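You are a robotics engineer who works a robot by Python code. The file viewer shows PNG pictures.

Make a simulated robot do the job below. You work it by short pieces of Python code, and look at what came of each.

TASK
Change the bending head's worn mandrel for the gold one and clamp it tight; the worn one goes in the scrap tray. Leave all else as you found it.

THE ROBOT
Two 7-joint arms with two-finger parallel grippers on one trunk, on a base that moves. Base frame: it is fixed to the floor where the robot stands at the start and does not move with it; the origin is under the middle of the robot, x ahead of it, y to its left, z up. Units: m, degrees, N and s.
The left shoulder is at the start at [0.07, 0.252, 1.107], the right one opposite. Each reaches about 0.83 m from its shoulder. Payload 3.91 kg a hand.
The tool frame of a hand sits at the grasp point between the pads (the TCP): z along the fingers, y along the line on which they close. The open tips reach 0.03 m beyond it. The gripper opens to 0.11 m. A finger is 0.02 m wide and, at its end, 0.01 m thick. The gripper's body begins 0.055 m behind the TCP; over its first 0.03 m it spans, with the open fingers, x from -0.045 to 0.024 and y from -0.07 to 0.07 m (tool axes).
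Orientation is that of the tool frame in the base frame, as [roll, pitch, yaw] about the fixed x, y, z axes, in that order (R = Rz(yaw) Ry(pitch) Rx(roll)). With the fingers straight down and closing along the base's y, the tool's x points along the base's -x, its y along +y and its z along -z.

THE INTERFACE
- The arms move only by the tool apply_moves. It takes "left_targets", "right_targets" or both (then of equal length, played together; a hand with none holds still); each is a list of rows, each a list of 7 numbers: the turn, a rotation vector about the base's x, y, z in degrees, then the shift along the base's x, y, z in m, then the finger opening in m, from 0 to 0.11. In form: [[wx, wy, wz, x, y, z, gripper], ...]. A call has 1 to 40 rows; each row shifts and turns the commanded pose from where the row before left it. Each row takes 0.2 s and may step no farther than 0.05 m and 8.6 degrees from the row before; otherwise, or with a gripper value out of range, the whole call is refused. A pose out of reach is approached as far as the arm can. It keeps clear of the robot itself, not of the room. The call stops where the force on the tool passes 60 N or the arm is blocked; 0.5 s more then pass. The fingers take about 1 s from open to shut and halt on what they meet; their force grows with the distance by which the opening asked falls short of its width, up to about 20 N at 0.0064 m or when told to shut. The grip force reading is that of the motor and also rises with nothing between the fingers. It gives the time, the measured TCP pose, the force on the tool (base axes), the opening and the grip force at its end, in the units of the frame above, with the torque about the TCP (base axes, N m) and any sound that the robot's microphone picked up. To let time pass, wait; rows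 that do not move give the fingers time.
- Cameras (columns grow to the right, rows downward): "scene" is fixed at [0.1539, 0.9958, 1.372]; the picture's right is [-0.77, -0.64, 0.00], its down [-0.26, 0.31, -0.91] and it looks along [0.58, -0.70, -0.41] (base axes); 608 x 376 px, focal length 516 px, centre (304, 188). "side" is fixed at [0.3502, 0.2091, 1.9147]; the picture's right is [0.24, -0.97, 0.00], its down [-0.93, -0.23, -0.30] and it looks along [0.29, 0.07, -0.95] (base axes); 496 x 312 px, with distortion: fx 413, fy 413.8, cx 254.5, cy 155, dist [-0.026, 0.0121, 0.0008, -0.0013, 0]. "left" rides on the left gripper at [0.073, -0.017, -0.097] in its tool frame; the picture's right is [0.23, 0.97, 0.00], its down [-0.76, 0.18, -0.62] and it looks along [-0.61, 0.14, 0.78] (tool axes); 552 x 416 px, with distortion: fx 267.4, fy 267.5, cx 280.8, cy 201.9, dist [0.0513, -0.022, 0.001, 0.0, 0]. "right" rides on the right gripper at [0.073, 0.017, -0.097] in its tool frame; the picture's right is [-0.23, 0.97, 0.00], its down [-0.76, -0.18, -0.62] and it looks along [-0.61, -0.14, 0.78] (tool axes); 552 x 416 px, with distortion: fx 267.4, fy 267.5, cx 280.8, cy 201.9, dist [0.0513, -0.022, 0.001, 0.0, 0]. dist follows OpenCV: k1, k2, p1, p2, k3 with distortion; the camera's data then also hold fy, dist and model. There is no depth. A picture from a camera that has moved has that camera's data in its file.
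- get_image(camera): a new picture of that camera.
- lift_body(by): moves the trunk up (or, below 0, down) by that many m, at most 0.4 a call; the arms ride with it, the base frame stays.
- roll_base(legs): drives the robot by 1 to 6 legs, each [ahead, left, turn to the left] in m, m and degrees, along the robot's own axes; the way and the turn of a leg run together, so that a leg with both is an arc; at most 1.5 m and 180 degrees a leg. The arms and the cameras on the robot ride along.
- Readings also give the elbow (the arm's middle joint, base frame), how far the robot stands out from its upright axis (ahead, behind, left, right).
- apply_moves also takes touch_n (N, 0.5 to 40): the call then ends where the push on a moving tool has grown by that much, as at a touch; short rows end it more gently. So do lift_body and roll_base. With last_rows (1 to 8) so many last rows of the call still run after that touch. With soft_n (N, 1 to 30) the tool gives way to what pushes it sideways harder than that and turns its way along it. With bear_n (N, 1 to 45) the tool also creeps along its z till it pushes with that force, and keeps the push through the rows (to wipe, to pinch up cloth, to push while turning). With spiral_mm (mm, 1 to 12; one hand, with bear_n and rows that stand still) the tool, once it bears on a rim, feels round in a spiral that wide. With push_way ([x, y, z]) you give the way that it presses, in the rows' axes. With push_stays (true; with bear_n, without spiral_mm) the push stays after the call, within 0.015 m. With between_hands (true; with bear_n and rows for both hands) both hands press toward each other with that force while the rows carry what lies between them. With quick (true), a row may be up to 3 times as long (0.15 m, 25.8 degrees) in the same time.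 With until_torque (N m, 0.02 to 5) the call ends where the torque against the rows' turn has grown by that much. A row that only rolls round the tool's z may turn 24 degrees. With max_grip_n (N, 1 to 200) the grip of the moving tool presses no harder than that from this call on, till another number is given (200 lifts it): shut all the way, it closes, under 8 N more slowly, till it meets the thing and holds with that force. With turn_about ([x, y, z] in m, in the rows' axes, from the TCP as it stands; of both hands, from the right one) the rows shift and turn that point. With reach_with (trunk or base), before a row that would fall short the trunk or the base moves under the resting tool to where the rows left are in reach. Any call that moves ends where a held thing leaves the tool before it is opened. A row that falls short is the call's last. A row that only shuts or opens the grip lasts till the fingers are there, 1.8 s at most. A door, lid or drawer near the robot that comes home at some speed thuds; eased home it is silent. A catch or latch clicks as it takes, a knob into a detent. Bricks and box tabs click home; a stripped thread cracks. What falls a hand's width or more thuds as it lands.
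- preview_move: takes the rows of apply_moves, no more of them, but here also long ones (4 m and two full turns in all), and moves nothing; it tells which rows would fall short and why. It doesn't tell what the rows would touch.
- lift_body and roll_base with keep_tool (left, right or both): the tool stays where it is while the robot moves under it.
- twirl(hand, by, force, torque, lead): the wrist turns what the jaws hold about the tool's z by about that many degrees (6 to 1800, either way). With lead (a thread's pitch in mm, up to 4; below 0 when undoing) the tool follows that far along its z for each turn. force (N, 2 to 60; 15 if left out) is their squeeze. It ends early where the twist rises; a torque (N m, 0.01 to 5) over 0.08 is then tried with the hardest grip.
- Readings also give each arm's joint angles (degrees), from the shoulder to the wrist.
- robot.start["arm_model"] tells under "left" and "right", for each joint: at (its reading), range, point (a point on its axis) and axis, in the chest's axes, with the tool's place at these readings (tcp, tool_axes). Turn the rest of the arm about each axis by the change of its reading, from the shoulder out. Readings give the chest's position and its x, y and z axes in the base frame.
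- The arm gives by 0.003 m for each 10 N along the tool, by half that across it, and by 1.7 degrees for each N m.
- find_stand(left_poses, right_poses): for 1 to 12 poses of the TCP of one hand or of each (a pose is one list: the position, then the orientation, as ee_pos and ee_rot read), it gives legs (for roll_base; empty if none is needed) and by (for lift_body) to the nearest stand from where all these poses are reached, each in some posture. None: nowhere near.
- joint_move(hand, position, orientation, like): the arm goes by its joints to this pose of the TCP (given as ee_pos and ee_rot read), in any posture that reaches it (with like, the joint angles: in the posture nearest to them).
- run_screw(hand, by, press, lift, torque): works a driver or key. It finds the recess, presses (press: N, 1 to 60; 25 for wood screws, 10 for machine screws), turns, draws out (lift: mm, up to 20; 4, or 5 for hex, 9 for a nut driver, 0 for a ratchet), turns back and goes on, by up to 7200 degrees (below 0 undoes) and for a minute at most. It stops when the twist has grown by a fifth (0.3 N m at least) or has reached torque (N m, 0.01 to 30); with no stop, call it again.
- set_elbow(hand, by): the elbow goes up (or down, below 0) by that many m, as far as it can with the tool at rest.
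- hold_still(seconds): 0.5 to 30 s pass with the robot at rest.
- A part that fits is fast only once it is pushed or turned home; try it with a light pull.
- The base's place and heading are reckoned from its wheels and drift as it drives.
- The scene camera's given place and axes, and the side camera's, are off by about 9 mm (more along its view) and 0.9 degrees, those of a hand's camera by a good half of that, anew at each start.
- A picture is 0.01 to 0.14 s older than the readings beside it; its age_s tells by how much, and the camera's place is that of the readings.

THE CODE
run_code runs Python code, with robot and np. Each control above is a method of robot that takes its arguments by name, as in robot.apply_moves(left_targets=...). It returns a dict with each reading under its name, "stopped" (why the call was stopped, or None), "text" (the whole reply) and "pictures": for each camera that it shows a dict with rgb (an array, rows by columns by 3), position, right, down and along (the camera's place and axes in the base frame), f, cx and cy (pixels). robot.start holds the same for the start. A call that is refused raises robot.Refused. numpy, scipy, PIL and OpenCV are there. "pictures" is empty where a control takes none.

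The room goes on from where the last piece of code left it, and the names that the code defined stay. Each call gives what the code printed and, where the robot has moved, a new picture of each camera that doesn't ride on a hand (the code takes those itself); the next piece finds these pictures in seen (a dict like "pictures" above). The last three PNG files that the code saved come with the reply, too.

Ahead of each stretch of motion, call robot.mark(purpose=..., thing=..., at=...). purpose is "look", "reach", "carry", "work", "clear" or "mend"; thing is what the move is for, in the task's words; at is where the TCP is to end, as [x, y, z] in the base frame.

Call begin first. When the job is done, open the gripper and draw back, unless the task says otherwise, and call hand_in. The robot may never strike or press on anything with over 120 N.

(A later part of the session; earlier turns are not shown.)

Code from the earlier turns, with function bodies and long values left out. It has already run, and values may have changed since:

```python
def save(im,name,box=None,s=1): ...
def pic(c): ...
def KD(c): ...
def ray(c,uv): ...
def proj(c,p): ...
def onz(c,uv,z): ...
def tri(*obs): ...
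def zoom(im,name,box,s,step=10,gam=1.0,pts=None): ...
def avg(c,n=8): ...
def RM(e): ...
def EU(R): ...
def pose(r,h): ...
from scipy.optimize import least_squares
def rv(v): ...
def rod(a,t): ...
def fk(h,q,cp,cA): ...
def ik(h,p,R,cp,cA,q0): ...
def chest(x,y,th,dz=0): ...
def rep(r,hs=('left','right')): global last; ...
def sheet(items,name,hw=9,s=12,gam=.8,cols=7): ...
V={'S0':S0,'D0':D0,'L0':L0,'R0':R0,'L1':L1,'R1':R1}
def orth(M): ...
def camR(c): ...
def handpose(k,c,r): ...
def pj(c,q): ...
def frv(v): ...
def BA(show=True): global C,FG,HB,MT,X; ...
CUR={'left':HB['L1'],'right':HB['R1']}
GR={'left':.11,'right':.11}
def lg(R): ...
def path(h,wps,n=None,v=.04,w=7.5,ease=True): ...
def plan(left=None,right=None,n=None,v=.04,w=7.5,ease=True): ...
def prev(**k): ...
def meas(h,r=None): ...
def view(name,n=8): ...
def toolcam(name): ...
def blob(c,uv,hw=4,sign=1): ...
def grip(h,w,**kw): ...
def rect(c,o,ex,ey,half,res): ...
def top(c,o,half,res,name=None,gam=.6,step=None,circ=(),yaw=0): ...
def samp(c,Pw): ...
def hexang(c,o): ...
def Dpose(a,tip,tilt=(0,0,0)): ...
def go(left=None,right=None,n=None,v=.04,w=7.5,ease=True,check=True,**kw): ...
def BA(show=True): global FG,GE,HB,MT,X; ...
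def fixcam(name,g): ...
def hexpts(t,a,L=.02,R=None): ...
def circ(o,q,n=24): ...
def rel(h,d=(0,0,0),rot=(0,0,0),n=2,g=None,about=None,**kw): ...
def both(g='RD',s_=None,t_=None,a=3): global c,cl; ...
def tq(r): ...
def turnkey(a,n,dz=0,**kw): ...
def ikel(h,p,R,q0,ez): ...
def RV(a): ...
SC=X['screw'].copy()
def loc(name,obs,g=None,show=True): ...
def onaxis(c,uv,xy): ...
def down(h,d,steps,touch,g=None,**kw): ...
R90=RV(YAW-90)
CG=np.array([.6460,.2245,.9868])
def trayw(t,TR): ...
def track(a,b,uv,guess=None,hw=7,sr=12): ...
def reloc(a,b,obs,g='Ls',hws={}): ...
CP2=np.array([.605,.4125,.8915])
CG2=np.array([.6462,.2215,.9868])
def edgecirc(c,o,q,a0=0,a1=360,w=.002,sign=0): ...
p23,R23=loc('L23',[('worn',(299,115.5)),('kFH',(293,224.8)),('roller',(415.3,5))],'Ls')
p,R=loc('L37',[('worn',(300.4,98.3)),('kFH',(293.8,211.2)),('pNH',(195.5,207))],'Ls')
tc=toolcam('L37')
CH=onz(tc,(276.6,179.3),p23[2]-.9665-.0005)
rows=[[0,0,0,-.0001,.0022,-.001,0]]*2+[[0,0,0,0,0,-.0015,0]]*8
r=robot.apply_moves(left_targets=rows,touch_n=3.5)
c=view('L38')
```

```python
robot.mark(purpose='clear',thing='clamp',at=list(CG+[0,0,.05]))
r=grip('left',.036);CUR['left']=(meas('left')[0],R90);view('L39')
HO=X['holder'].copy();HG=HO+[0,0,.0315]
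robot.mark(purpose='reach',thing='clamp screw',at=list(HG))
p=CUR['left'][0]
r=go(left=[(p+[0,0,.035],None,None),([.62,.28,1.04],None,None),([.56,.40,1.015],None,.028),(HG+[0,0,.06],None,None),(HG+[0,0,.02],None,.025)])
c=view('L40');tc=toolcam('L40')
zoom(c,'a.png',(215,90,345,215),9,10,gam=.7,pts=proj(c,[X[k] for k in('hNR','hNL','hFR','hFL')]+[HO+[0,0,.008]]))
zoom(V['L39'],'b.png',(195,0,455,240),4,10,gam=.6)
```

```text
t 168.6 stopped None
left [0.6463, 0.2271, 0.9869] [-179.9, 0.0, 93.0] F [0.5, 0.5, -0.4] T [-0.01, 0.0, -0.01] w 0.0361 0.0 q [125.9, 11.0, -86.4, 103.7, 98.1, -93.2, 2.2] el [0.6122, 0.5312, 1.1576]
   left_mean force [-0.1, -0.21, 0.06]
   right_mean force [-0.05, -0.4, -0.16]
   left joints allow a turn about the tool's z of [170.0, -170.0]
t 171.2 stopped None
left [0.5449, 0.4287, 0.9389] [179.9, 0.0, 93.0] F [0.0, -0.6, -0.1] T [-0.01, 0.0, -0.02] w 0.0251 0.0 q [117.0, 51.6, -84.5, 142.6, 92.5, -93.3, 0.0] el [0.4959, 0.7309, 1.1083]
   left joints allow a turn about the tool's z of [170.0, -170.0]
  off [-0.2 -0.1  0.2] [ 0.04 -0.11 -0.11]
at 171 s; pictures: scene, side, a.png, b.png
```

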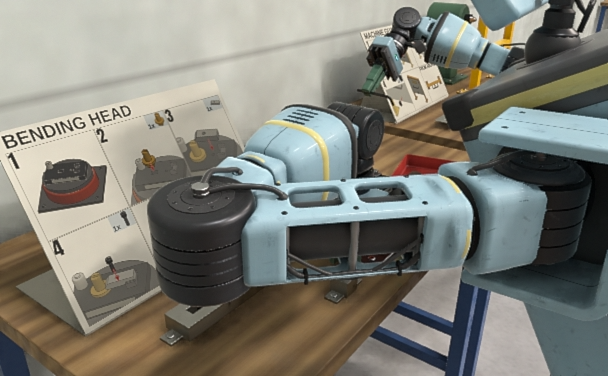

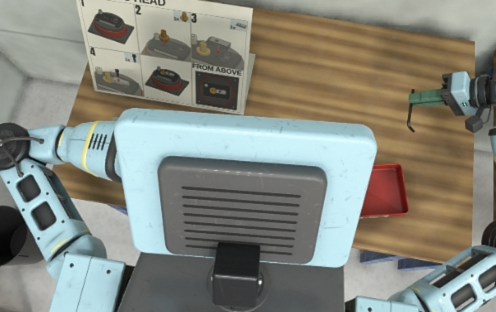

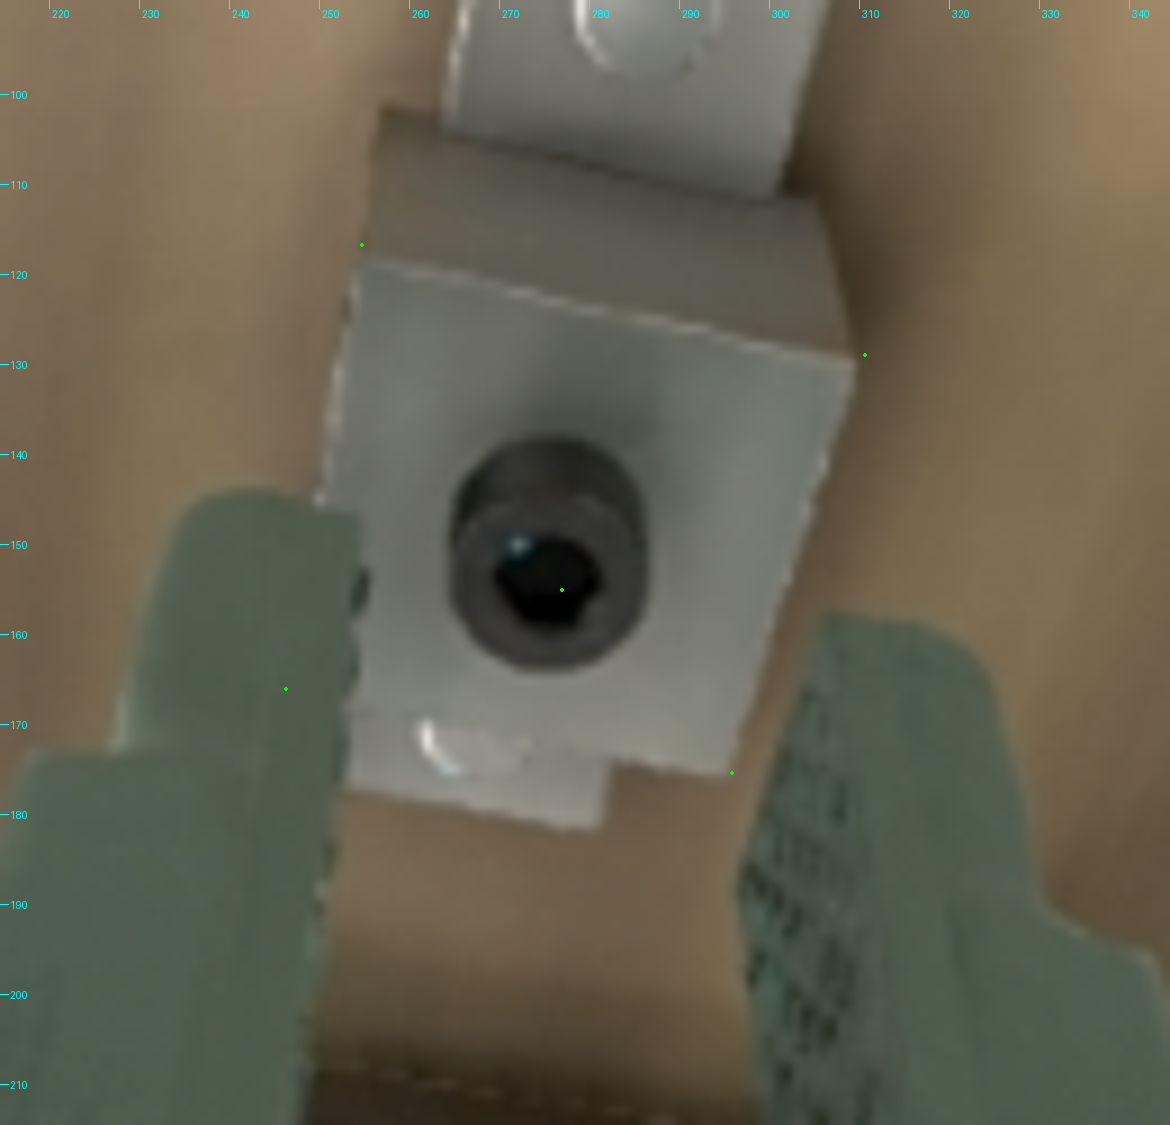

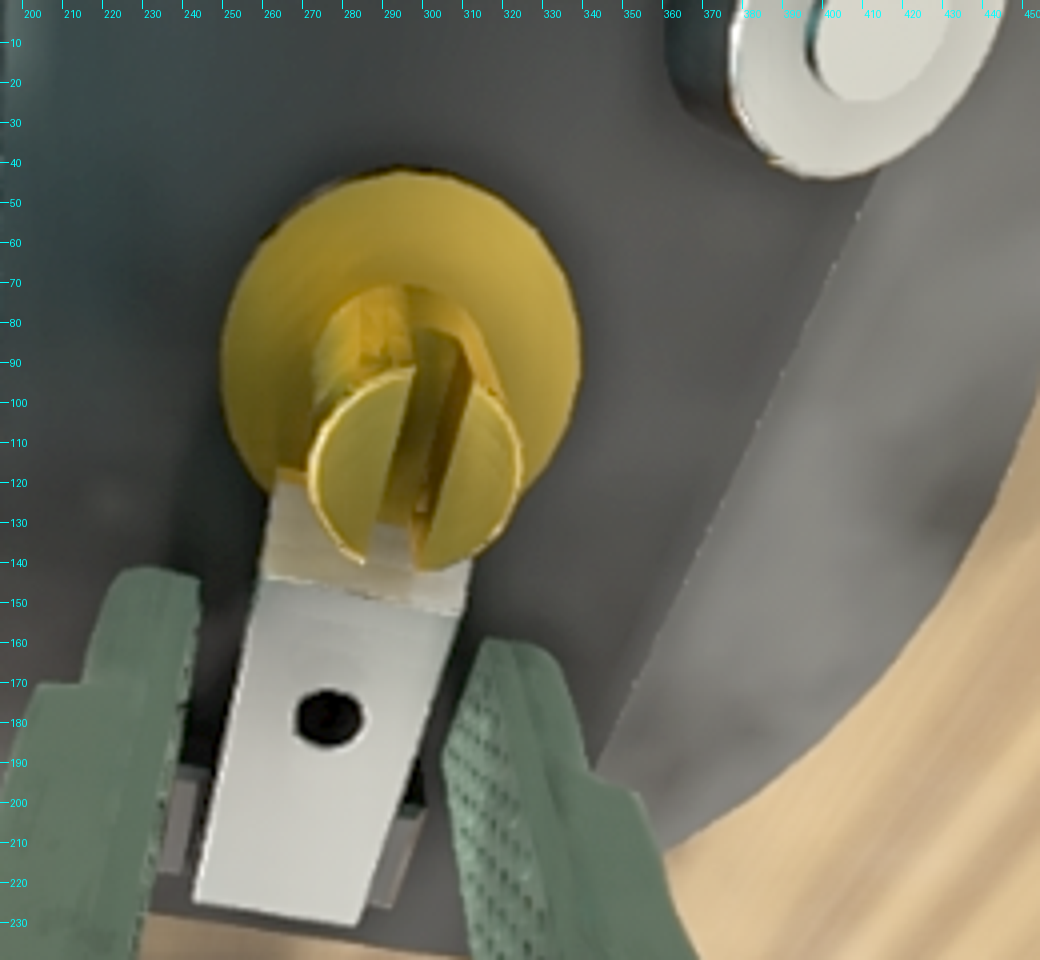

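```python
p,R=loc('L40',[('hNL',(254.3,117.6)),('hFL',(309.8,129.5)),('hFR',(295.4,175.8))],'Lh')
hd=onz(C['L40'],(275.5,154.4),HO[2]+.008);print(hd,(hd+[0,0,.0233]-p)*1000)
CUR['left']=((p+CUR['left'][0])/2,R90)
r=go(left=[(hd+[0,0,.0233],None,.021)],v=.012)
c=view('L41');tc=toolcam('L41')
zoom(c,'a.png',(225,110,335,215),10,10,gam=.7,pts=proj(tc,np.r_[circ([0,0,.0233],.0065),circ([0,0,.0313],.0065)]))
```

```text
loc [0.5438 0.4296 0.9389] [179.74  -0.    92.98] res [-0.  -0.1  0.1  0.1 -0.1 -0. ] sd [0.17 0.32 0.69]
[0.5433 0.4296 0.8948] [ -0.5521   0.0288 -20.7779]
t 172.3 stopped None
left [0.5448, 0.4286, 0.9184] [179.9, 0.0, 93.0] F [-0.4, 0.5, -0.1] T [-0.02, -0.01, -0.03] w 0.0223 0.0 q [115.8, 51.7, -87.6, 142.7, 88.7, -91.5, 0.0] el [0.4978, 0.7346, 1.1015]
   left joints allow a turn about the tool's z of [170.0, -170.0]
  off [ 0.8 -0.3  0. ] [ 0.03 -0.04 -0.05]
at 172 s; pictures: scene, side, a.png
```

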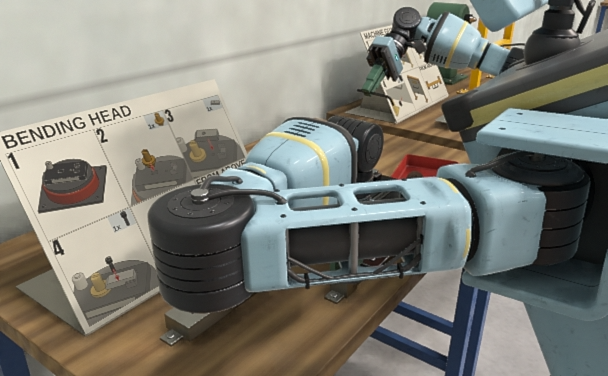

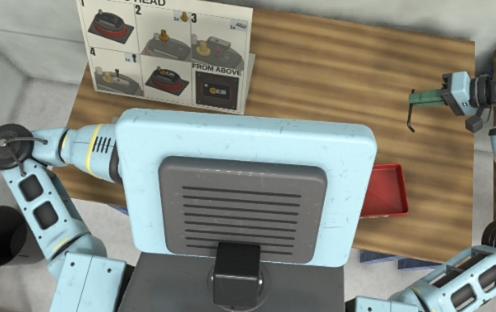

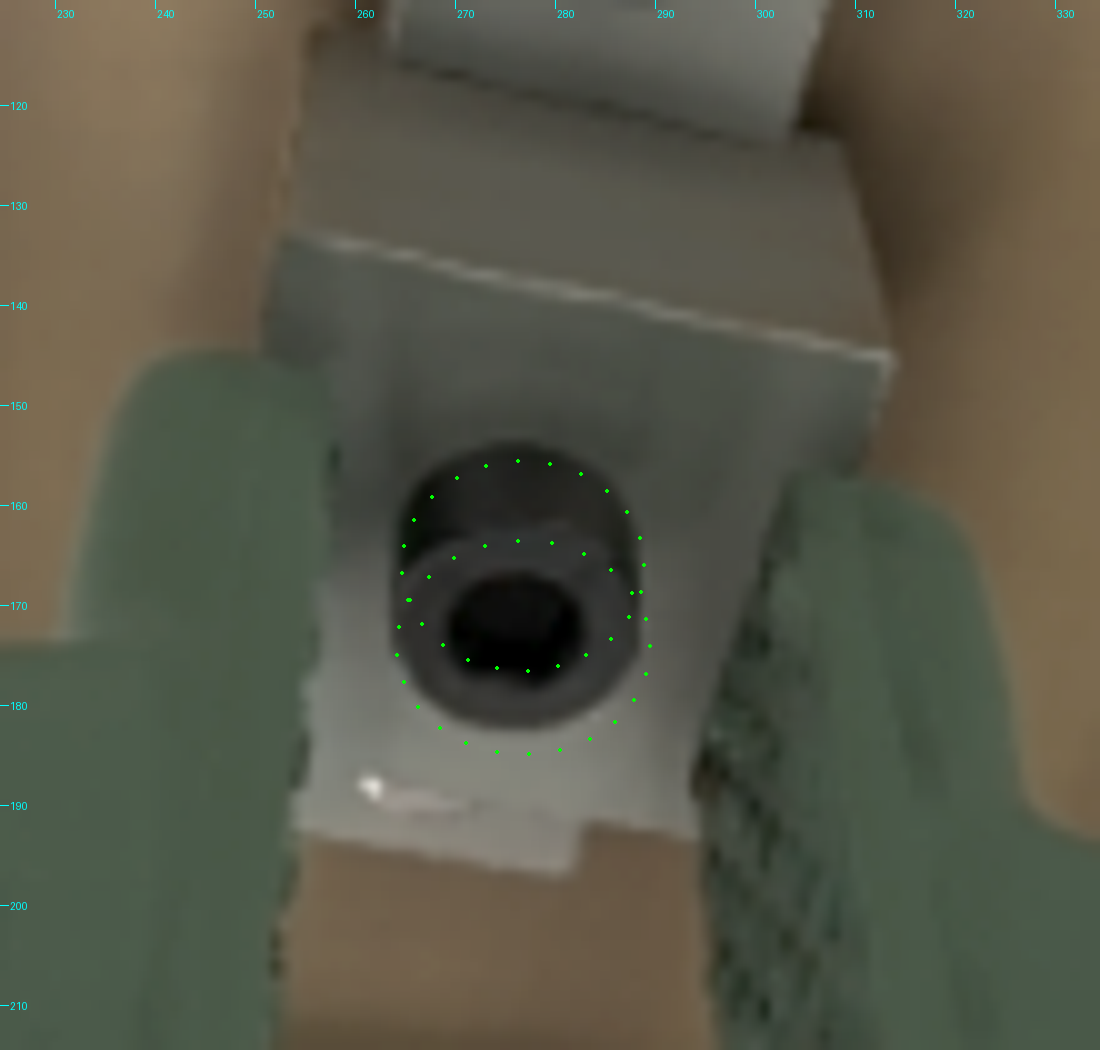

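```python
p,R=loc('L41',[('hNL',(252.3,132.3)),('hFL',(314.1,144.9))],'Lh')
hd=onz(C['L41'],(276.1,172.3),HO[2]+.008);d=(hd+[0,0,.0233]-p)*1000;print(hd,d)
assert np.abs(d).max()<2.5
d[2]=max(d[2],-.8)
r=rel('left',d,n=1,g=.017)
r=grip('left',0);view('L42')
SP=X['chole']+[0,0,.0565]
robot.mark(purpose='carry',thing='clamp screw',at=list(SC+[0,0,.0295]))
r=down('left',(0,0),[-2,-4,-5,-5,-5],8)
assert not r['stopped']
CUR['left']=(hd+[0,0,.0233+.021],R90)
r=go(left=[(hd+[0,0,.085],None,None),([.575,.35,1.045],None,None),(SP+[-.01,.012,.04],None,None),(SP+[0,0,.02],None,None),(SP+[0,0,.009],None,None)],v=.035)
c=view('L43');tc=toolcam('L43')
zoom(c,'a.png',(215,10,365,205),7,10,gam=.7,pts=proj(tc,np.r_[circ([0,0,.0235],.0065),circ([0,0,.0565],.004)]))
```

```text
loc [0.5438 0.4293 0.9193] [179.81   0.01  93.04] res [-0.  -0.2  0.   0.2] sd [0.17 0.36 0.76]
[0.5434 0.4298 0.8948] [-0.4563  0.4755 -1.2206]
t 172.9 stopped None
left [0.5447, 0.4286, 0.9184] [179.9, 0.0, 93.0] F [1.5, 2.6, 3.7] T [0.03, 0.02, -0.02] w 0.0169 0.1 q [115.8, 51.6, -87.6, 142.8, 88.6, -91.5, 0.2] el [0.4982, 0.7353, 1.1013]
   left joints allow a turn about the tool's z of [170.0, -170.0]
t 173.5 stopped None
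left [0.5441, 0.428, 0.918] [179.9, -0.1, 93.0] F [-1.1, 0.1, 1.5] T [0.01, 0.04, -0.04] w 0.0124 19.8 q [115.8, 51.6, -87.6, 142.9, 88.6, -91.6, 0.3] el [0.4982, 0.7353, 1.1013]
   left_mean force [0.15, 1.13, 3.22]
   right_mean force [0.18, -0.1, -0.26]
   left joints allow a turn about the tool's z of [170.0, -170.0]
t 175.0 stopped None
left [0.5426, 0.4282, 0.9389] [179.9, 0.0, 93.0] F [0.4, -0.5, -0.3] T [0.02, -0.01, 0.06] w 0.0124 20.1 q [118.0, 51.7, -85.1, 142.9, 92.9, -93.0, 0.2] el [0.4961, 0.7358, 1.1104]
   left joints allow a turn about the tool's z of [170.0, -170.0]
t 177.6 stopped None
left [0.6458, 0.2252, 1.0302] [179.8, 0.0, 93.0] F [-1.0, -0.7, 0.3] T [-0.04, 0.0, 0.02] w 0.0124 19.9 q [130.2, 10.5, -83.6, 101.8, 102.6, -96.0, 1.6] el [0.6056, 0.5263, 1.1817]
   left joints allow a turn about the tool's z of [170.0, -190.0]
  off [-1.   0.  -1.3] [ 0.06 -0.19 -0.03]
at 178 s; pictures: scene, side, a.png
```

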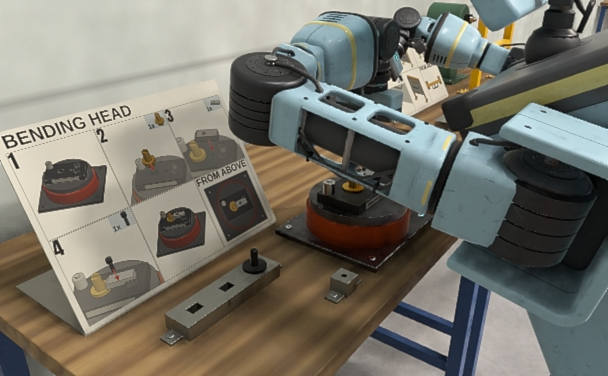

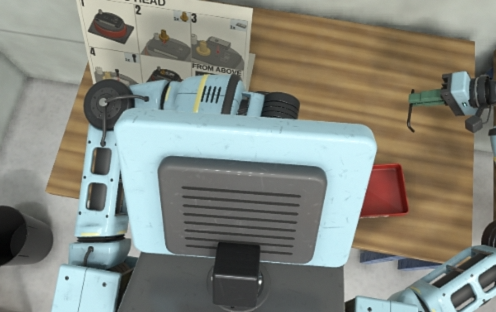

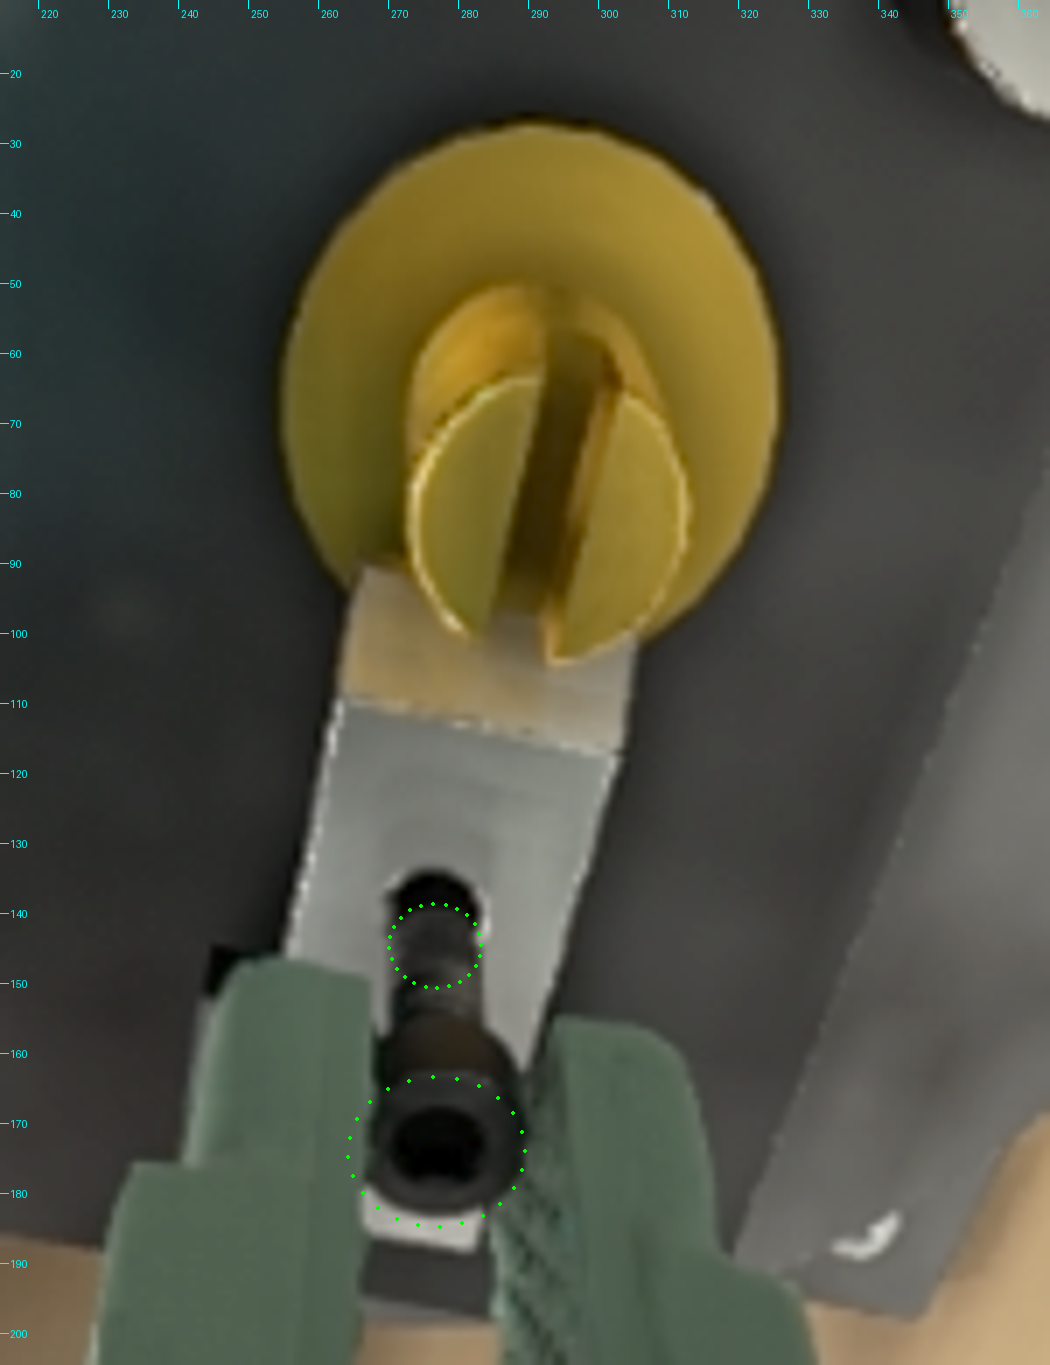

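```python
ob43=[('worn',(292.8,84.2)),('chole',(276.3,139.7)),('cTN',(263,108.6)),('cTF',(303.3,117.3)),('cHF',(282.3,188.3))]
p,R=loc('L43',ob43,'Ls')
STIP=np.array([.0002,.0002,.0567]);tg=np.array([.6459,.2259,.9665]);d=(tg-(p+R@STIP))*1000;print(d)
r=rel('left',(d[0]*.6,d[1]*.6,d[2]+2.5))
c=view('L44');tc=toolcam('L44')
(p,R),ob44=reloc('L43','L44',[o for o in ob43 if o[0]!='chole'],hws={'worn':22,'cHF':4});print((tg-(p+R@STIP))*1000)
zoom(c,'a.png',(250,115,305,190),16,5,gam=.45,pts=np.r_[proj(tc,circ(STIP,.004)),proj(C['L44'],circ(tg,.0045))])
zoom(V['L19'],'b.png',(250,115,305,190),16,5,gam=.45)
```

```text
loc [0.6459 0.2261 1.0292] [179.92  -0.07  93.06] res [ 0.4  0.4  0.3  0.9 -0.1 -1.2 -0.8  0.   0.1 -0.2] sd [0.15 0.22 0.57]
[-0.2465 -0.4491 -5.964 ]
t 178.2 stopped None
left [0.6448, 0.2252, 1.0272] [179.9, -0.1, 93.0] F [0.4, 0.0, 0.5] T [-0.05, -0.01, 0.0] w 0.0124 19.8 q [130.0, 10.5, -83.7, 101.9, 102.4, -95.8, 1.6] el [0.6087, 0.5293, 1.1806]
   left joints allow a turn about the tool's z of [170.0, -190.0]
worn (np.float64(293.93), np.float64(84.91)) 0.95; cTN (np.float64(263.78), np.float64(108.93)) 0.99; cTF (np.float64(304.33), np.float64(118.67)) 0.99; cHF (np.float64(282.63), np.float64(189.75)) 0.98; 
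loc [0.6457 0.2256 1.0265] [-179.99   -0.09   93.09] res [ 0.5  0.5 -0.3 -0.5 -0.6 -0.2  0.4  0.2] sd [0.15 0.21 0.58]
[ 0.066   0.0228 -3.3074]
at 178 s; pictures: scene, side, a.png, b.png
```

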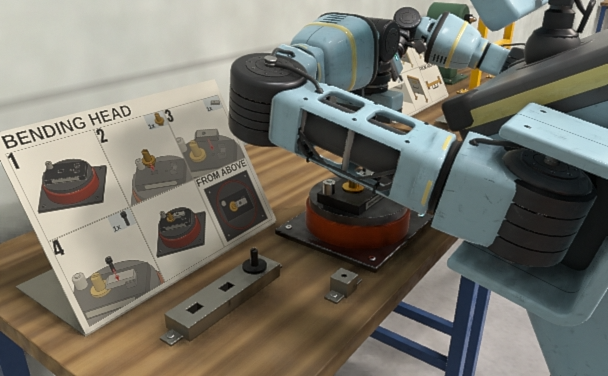

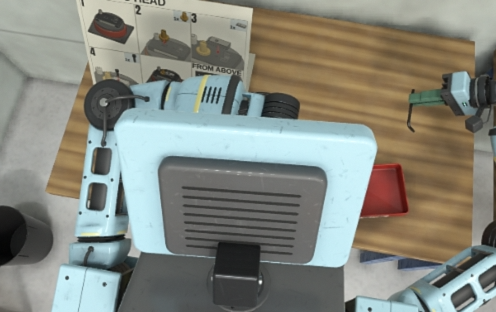

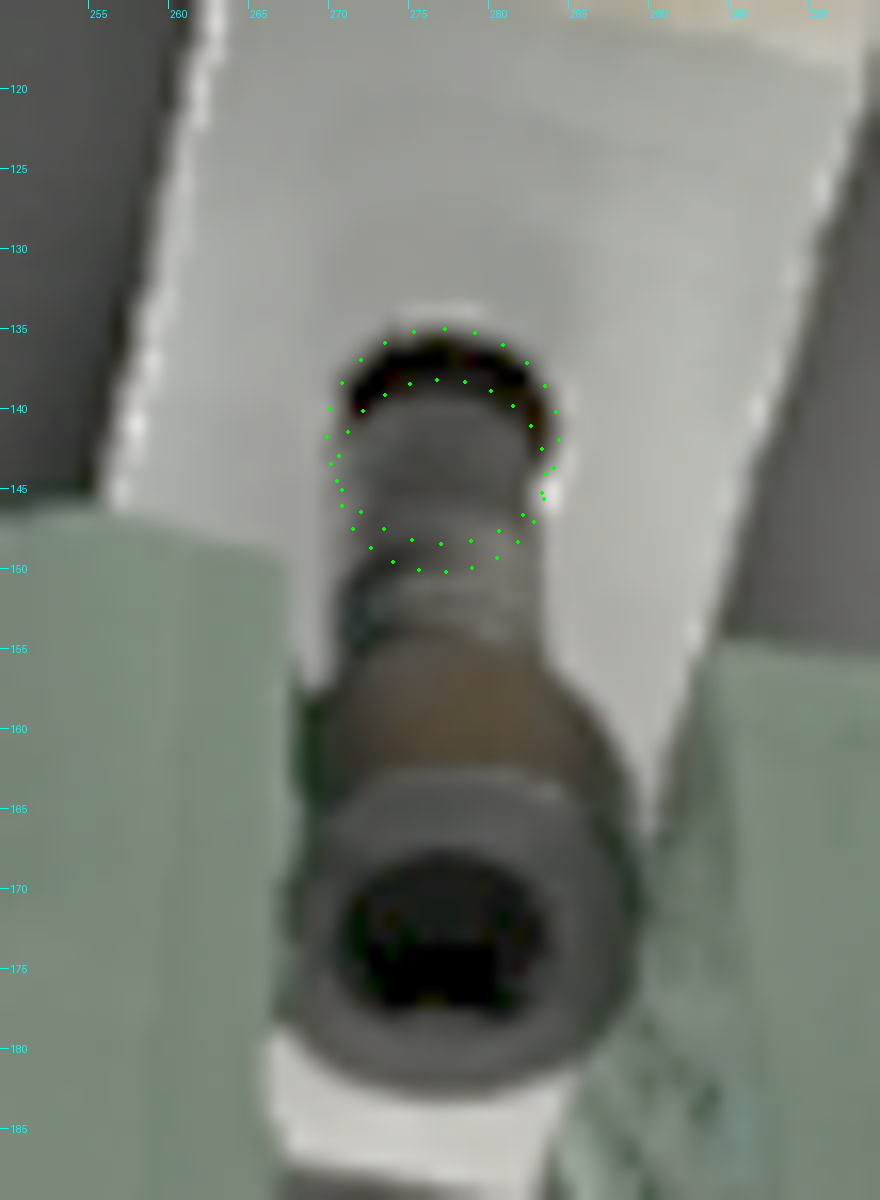

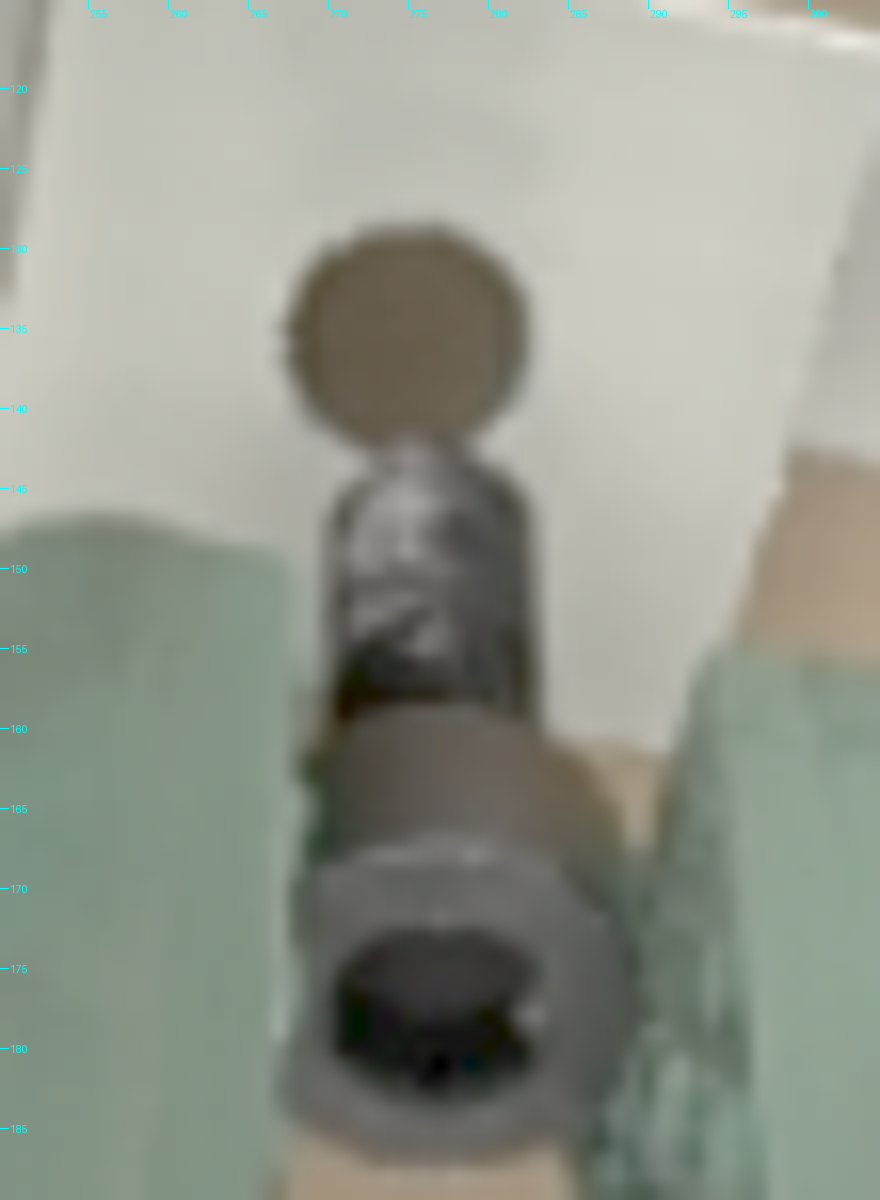

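```python
r=down('left',(.0001,0),[1.2]*5+[2,2.5,2.5,2.5,2,1.5]+[1.2]*7,4)
c=view('L45');tc=toolcam('L45')
zoom(c,'a.png',(215,20,365,225),6,10,gam=.6)
(p,R),ob45=reloc('L44','L45',ob44,hws={'worn':22,'cHF':4});print((tg-(p+R@STIP))*1000)
```

```text
t 182.1 stopped stopped in row 17 (left hand): the force on the tool changed by as much as was asked; the commanded pose now lies on the row's line, as far along as the tool got
left [0.6452, 0.2254, 1.0048] [179.9, 0.0, 93.0] F [0.0, -0.1, -0.9] T [0.04, 0.01, 0.01] w 0.0118 20.2 q [127.8, 10.6, -85.3, 102.9, 99.9, -94.2, 2.1] el [0.6124, 0.5313, 1.1664]
   left joints allow a turn about the tool's z of [170.0, -190.0]
   stopped in row 17 (left hand) the force on the tool changed by as much as was asked; the commanded pose now lies on the row's line, as far along as the tool got
worn (np.float64(298.75), np.float64(99.48)) 0.72; cTN (np.float64(264.53), np.float64(117.33)) 0.97; cTF (np.float64(309.93), np.float64(128.94)) 0.98; cHF (np.float64(283.73), np.float64(210.45)) 0.96; 
loc [0.6464 0.2202 0.9991] [-179.98   -0.11   93.32] res [-1.7  0.3  0.6  0.6  1.4 -1.1] sd [0.14 0.24 0.51]
[-0.6774  5.339  24.1372]
at 182 s; pictures: scene, side, a.png
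```

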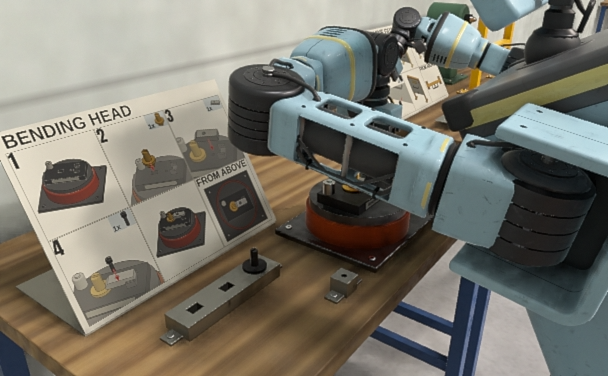

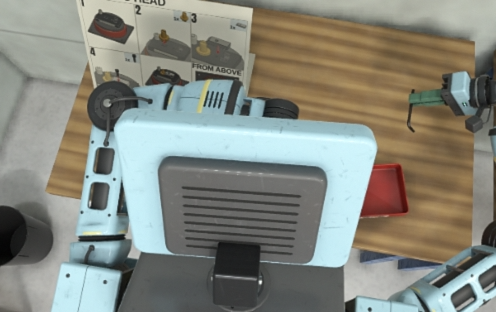

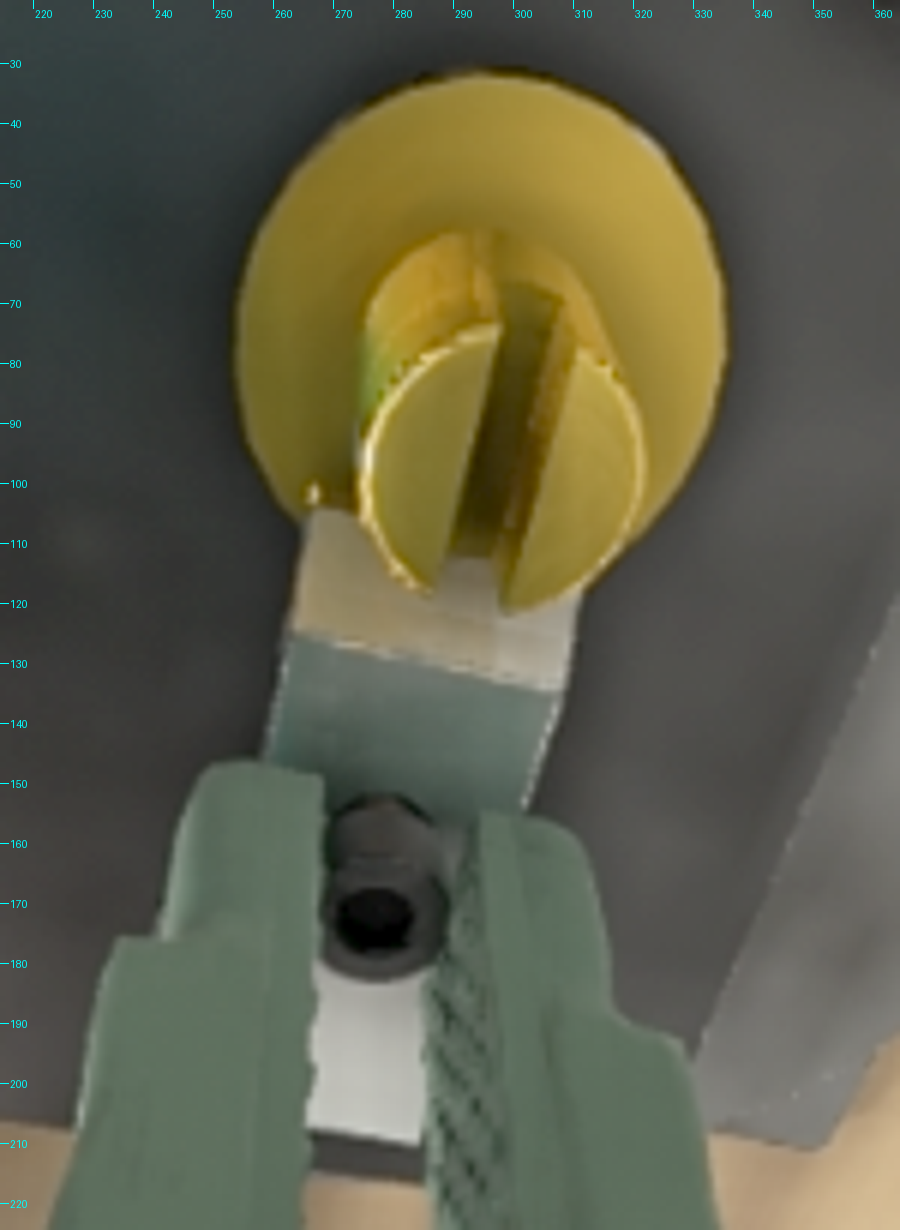

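```python
p,R=loc('L45',[('worn',(298.2,98.5)),('cTN',(263,124.2)),('cTF',(308.4,134.6)),('cHF',(284.2,210.3))],'Ls');print(onaxis(C['L45'],(277,172.8),SC))
robot.mark(purpose='work',thing='clamp screw',at=list(SC+[0,0,.025]))
r=robot.apply_moves(left_targets=[[0,0,-a,0,0,0,0] for a in(5,12,18,18,18,18,18,18,10)],bear_n=3);rep(r,['left'])
r=robot.twirl(hand='left',by=720,force=20,lead=1.25);rep(r,['left']);GR['left']=r['left_width']
c=view('L46');tc=toolcam('L46');save(c,'b.png',None,2)
zoom(c,'a.png',(195,90,365,260),7,10,gam=.6,pts=np.r_[proj(tc,circ([0,0,.0237],.0065)),proj(c,[X[k] for k in('cHN','cHF','cTN','cTF','worn')])])
```

```text
loc [0.6456 0.2245 1.003 ] [-179.99   -0.08   93.06] res [ 0.3  0.9 -0.4 -1.  -0.1 -0.3  0.3  0.2] sd [0.12 0.2  0.48]
[0.6452 0.2258 0.9801]
t 184.4 stopped None
left [0.6444, 0.2275, 1.0042] [-179.8, 0.3, -42.0] F [-5.7, 6.7, 2.4] T [0.17, 0.14, 0.02] w 0.0118 20.6 q [120.3, 9.5, -77.5, 102.9, 94.4, -102.4, -131.9] el [0.6151, 0.5244, 1.1261]
   left joints allow a turn about the tool's z of [40.0, -330.0]
t 212.8 stopped None
left [0.6464, 0.2266, 1.0015] [-179.9, 0.3, -42.3] F [-0.1, -0.7, 0.3] T [0.03, -0.01, -0.01] w 0.0197 0.0 q [109.5, 6.2, -66.5, 103.0, 85.7, -114.0, -132.4] el [0.6146, 0.5061, 1.0719]
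   left_mean force [0.1, -0.03, -0.18]
   right_mean force [0.18, 0.35, -0.29]
   fingers rolled 720.0
   strokes 5
at 213 s; pictures: scene, side, b.png, a.png
```

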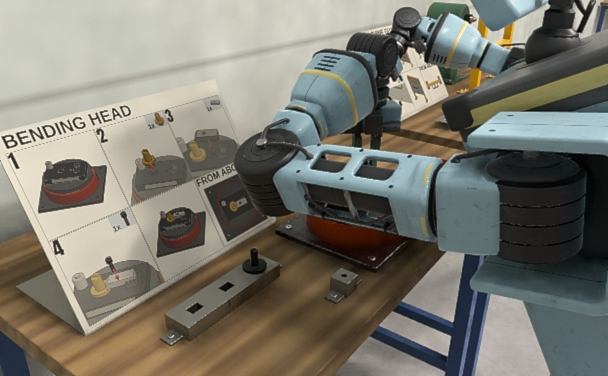

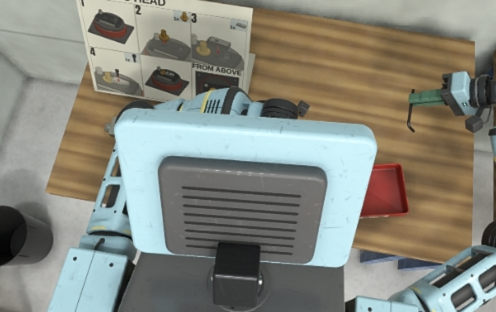

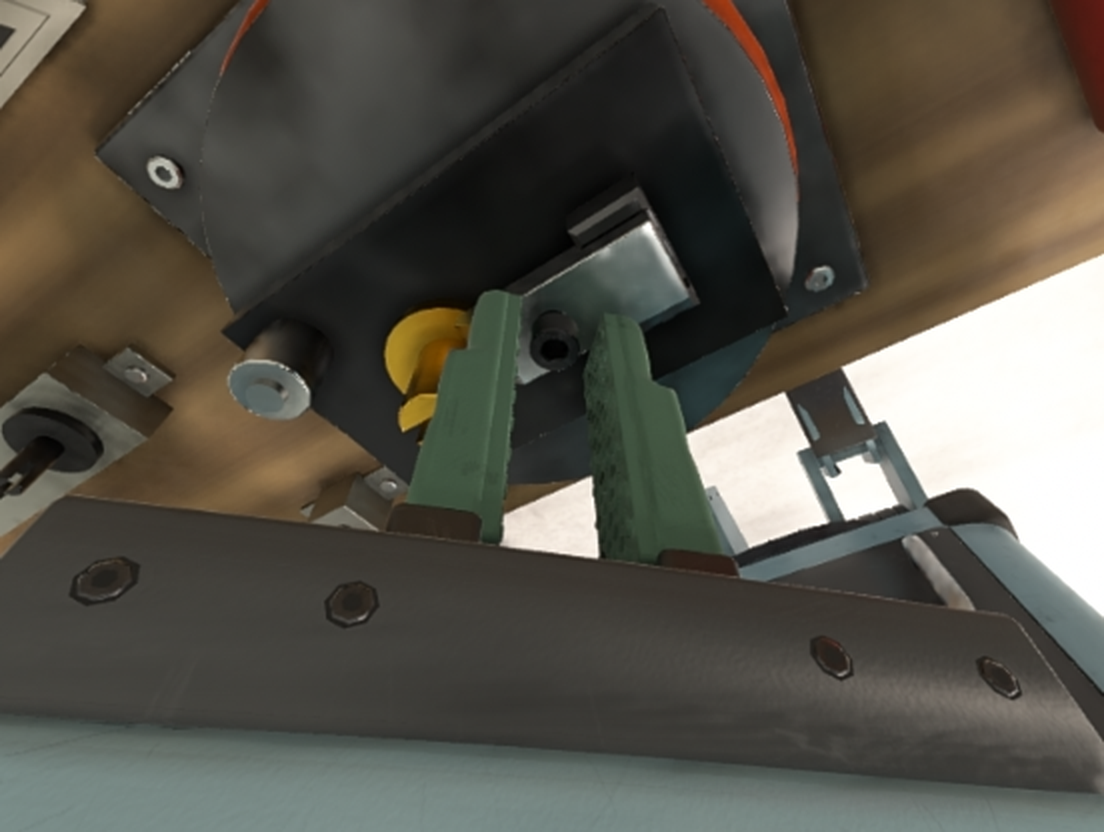

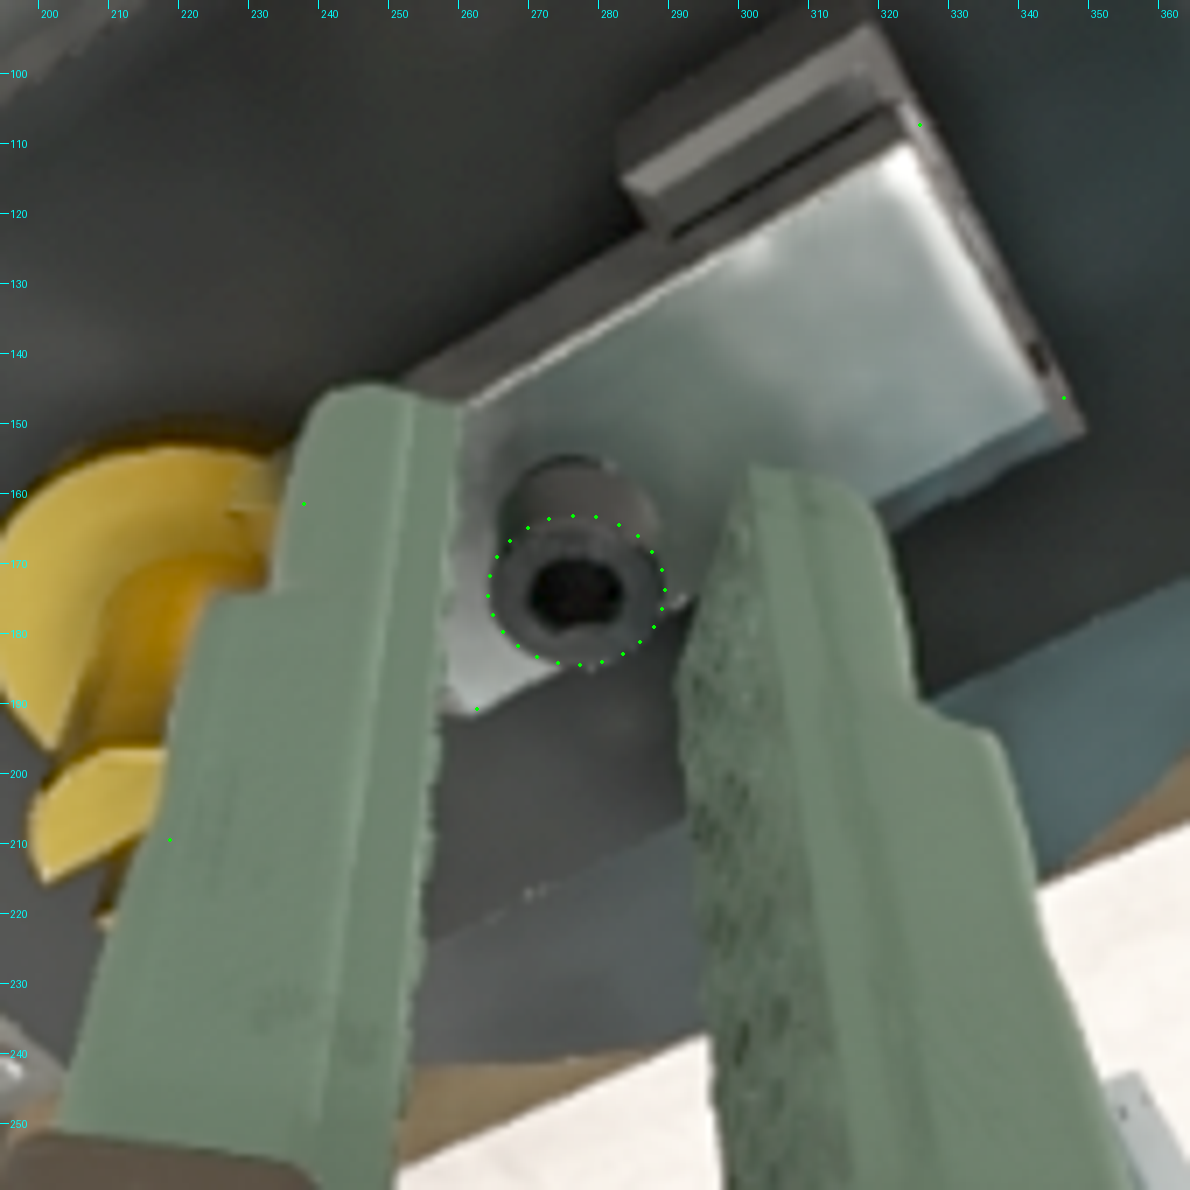

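```python
r=rel('left',(0,0,2),n=1)
r=robot.twirl(hand='left',by=1260,force=20,lead=1.25,torque=.18);rep(r,['left']);GR['left']=r['left_width'];print(r['text'])
c=view('L47');tc=toolcam('L47');save(c,'b.png',None,2)
zoom(c,'a.png',(185,70,375,260),6,10,gam=.6,pts=np.r_[proj(c,circ(SC,.0065)),proj(c,[X[k] for k in('cHN','cHF','cTN','cTF','worn')])])
```

```text
t 213.4 stopped None
left [0.6454, 0.2255, 1.0043] [-179.8, 0.3, -42.2] F [-0.5, 0.8, 0.6] T [0.01, -0.03, 0.0] w 0.0197 0.0 q [110.9, 6.7, -67.9, 102.9, 87.0, -112.5, -132.2] el [0.6172, 0.5122, 1.079]
   left joints allow a turn about the tool's z of [40.0, -300.0]
t 258.0 stopped it turns too hard, or the strokes slip, at about 0.16 N m
left [0.6452, 0.2254, 1.0025] [-179.8, -0.1, 125.1] F [-0.6, 0.3, -0.6] T [-0.01, 0.0, -0.01] w 0.02 0.0 q [107.3, 5.5, -64.6, 103.1, 83.8, -116.0, 34.7] el [0.6153, 0.5023, 1.0575]
   left_mean force [0.05, -0.07, 0.49]
   right_mean force [0.34, 0.01, -0.55]
   fingers rolled 960.0
   strokes 8
clock: 258.0
left_ee_pos: [0.6452, 0.2254, 1.0025]
left_ee_rot: [-179.8, -0.1, 125.1]
left_ft_force: [-0.6, 0.3, -0.6]
left_mean force: [0.05, -0.07, 0.49]
left_ft_torque: [-0.01, 0.0, -0.01]
left_width: 0.02
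left_finger_force: 0.0
left_joint angles: [107.3, 5.5, -64.6, 103.1, 83.8, -116.0, 34.7]
left_elbow: [0.6153, 0.5023, 1.0575]
right_ee_pos: [0.8311, -0.0809, 1.0577]
right_ee_rot: [130.2, 0.3, -179.7]
right_ft_force: [0.0, 0.7, -0.2]
right_mean force: [0.34, 0.01, -0.55]
right_ft_torque: [0.0, -0.02, 0.0]
right_width: 0.006
right_finger_force: 20.5
right_joint angles: [110.9, 57.8, -64.7, 72.4, 127.3, -88.8, 22.4]
right_elbow: [0.5389, -0.2808, 1.0991]
trunk travel left (down, up): [-0.378, 0.137]
robot x, y, heading: [0.2374, 0.221, 4.1]
stands out: [0.617, 0.299, 0.324, 0.591]
chest position: [0.2857, 0.2232, 1.1228]
chest axes: [[0.8745, 0.0609, -0.4812], [-0.0695, 0.9976, 0.0], [0.48, 0.0334, 0.8766]]
fingers rolled: 960.0
strokes: 8
stopped: it turns too hard, or the strokes slip, at about 0.16 N m
at 258 s; pictures: scene, side, b.png, a.png
```

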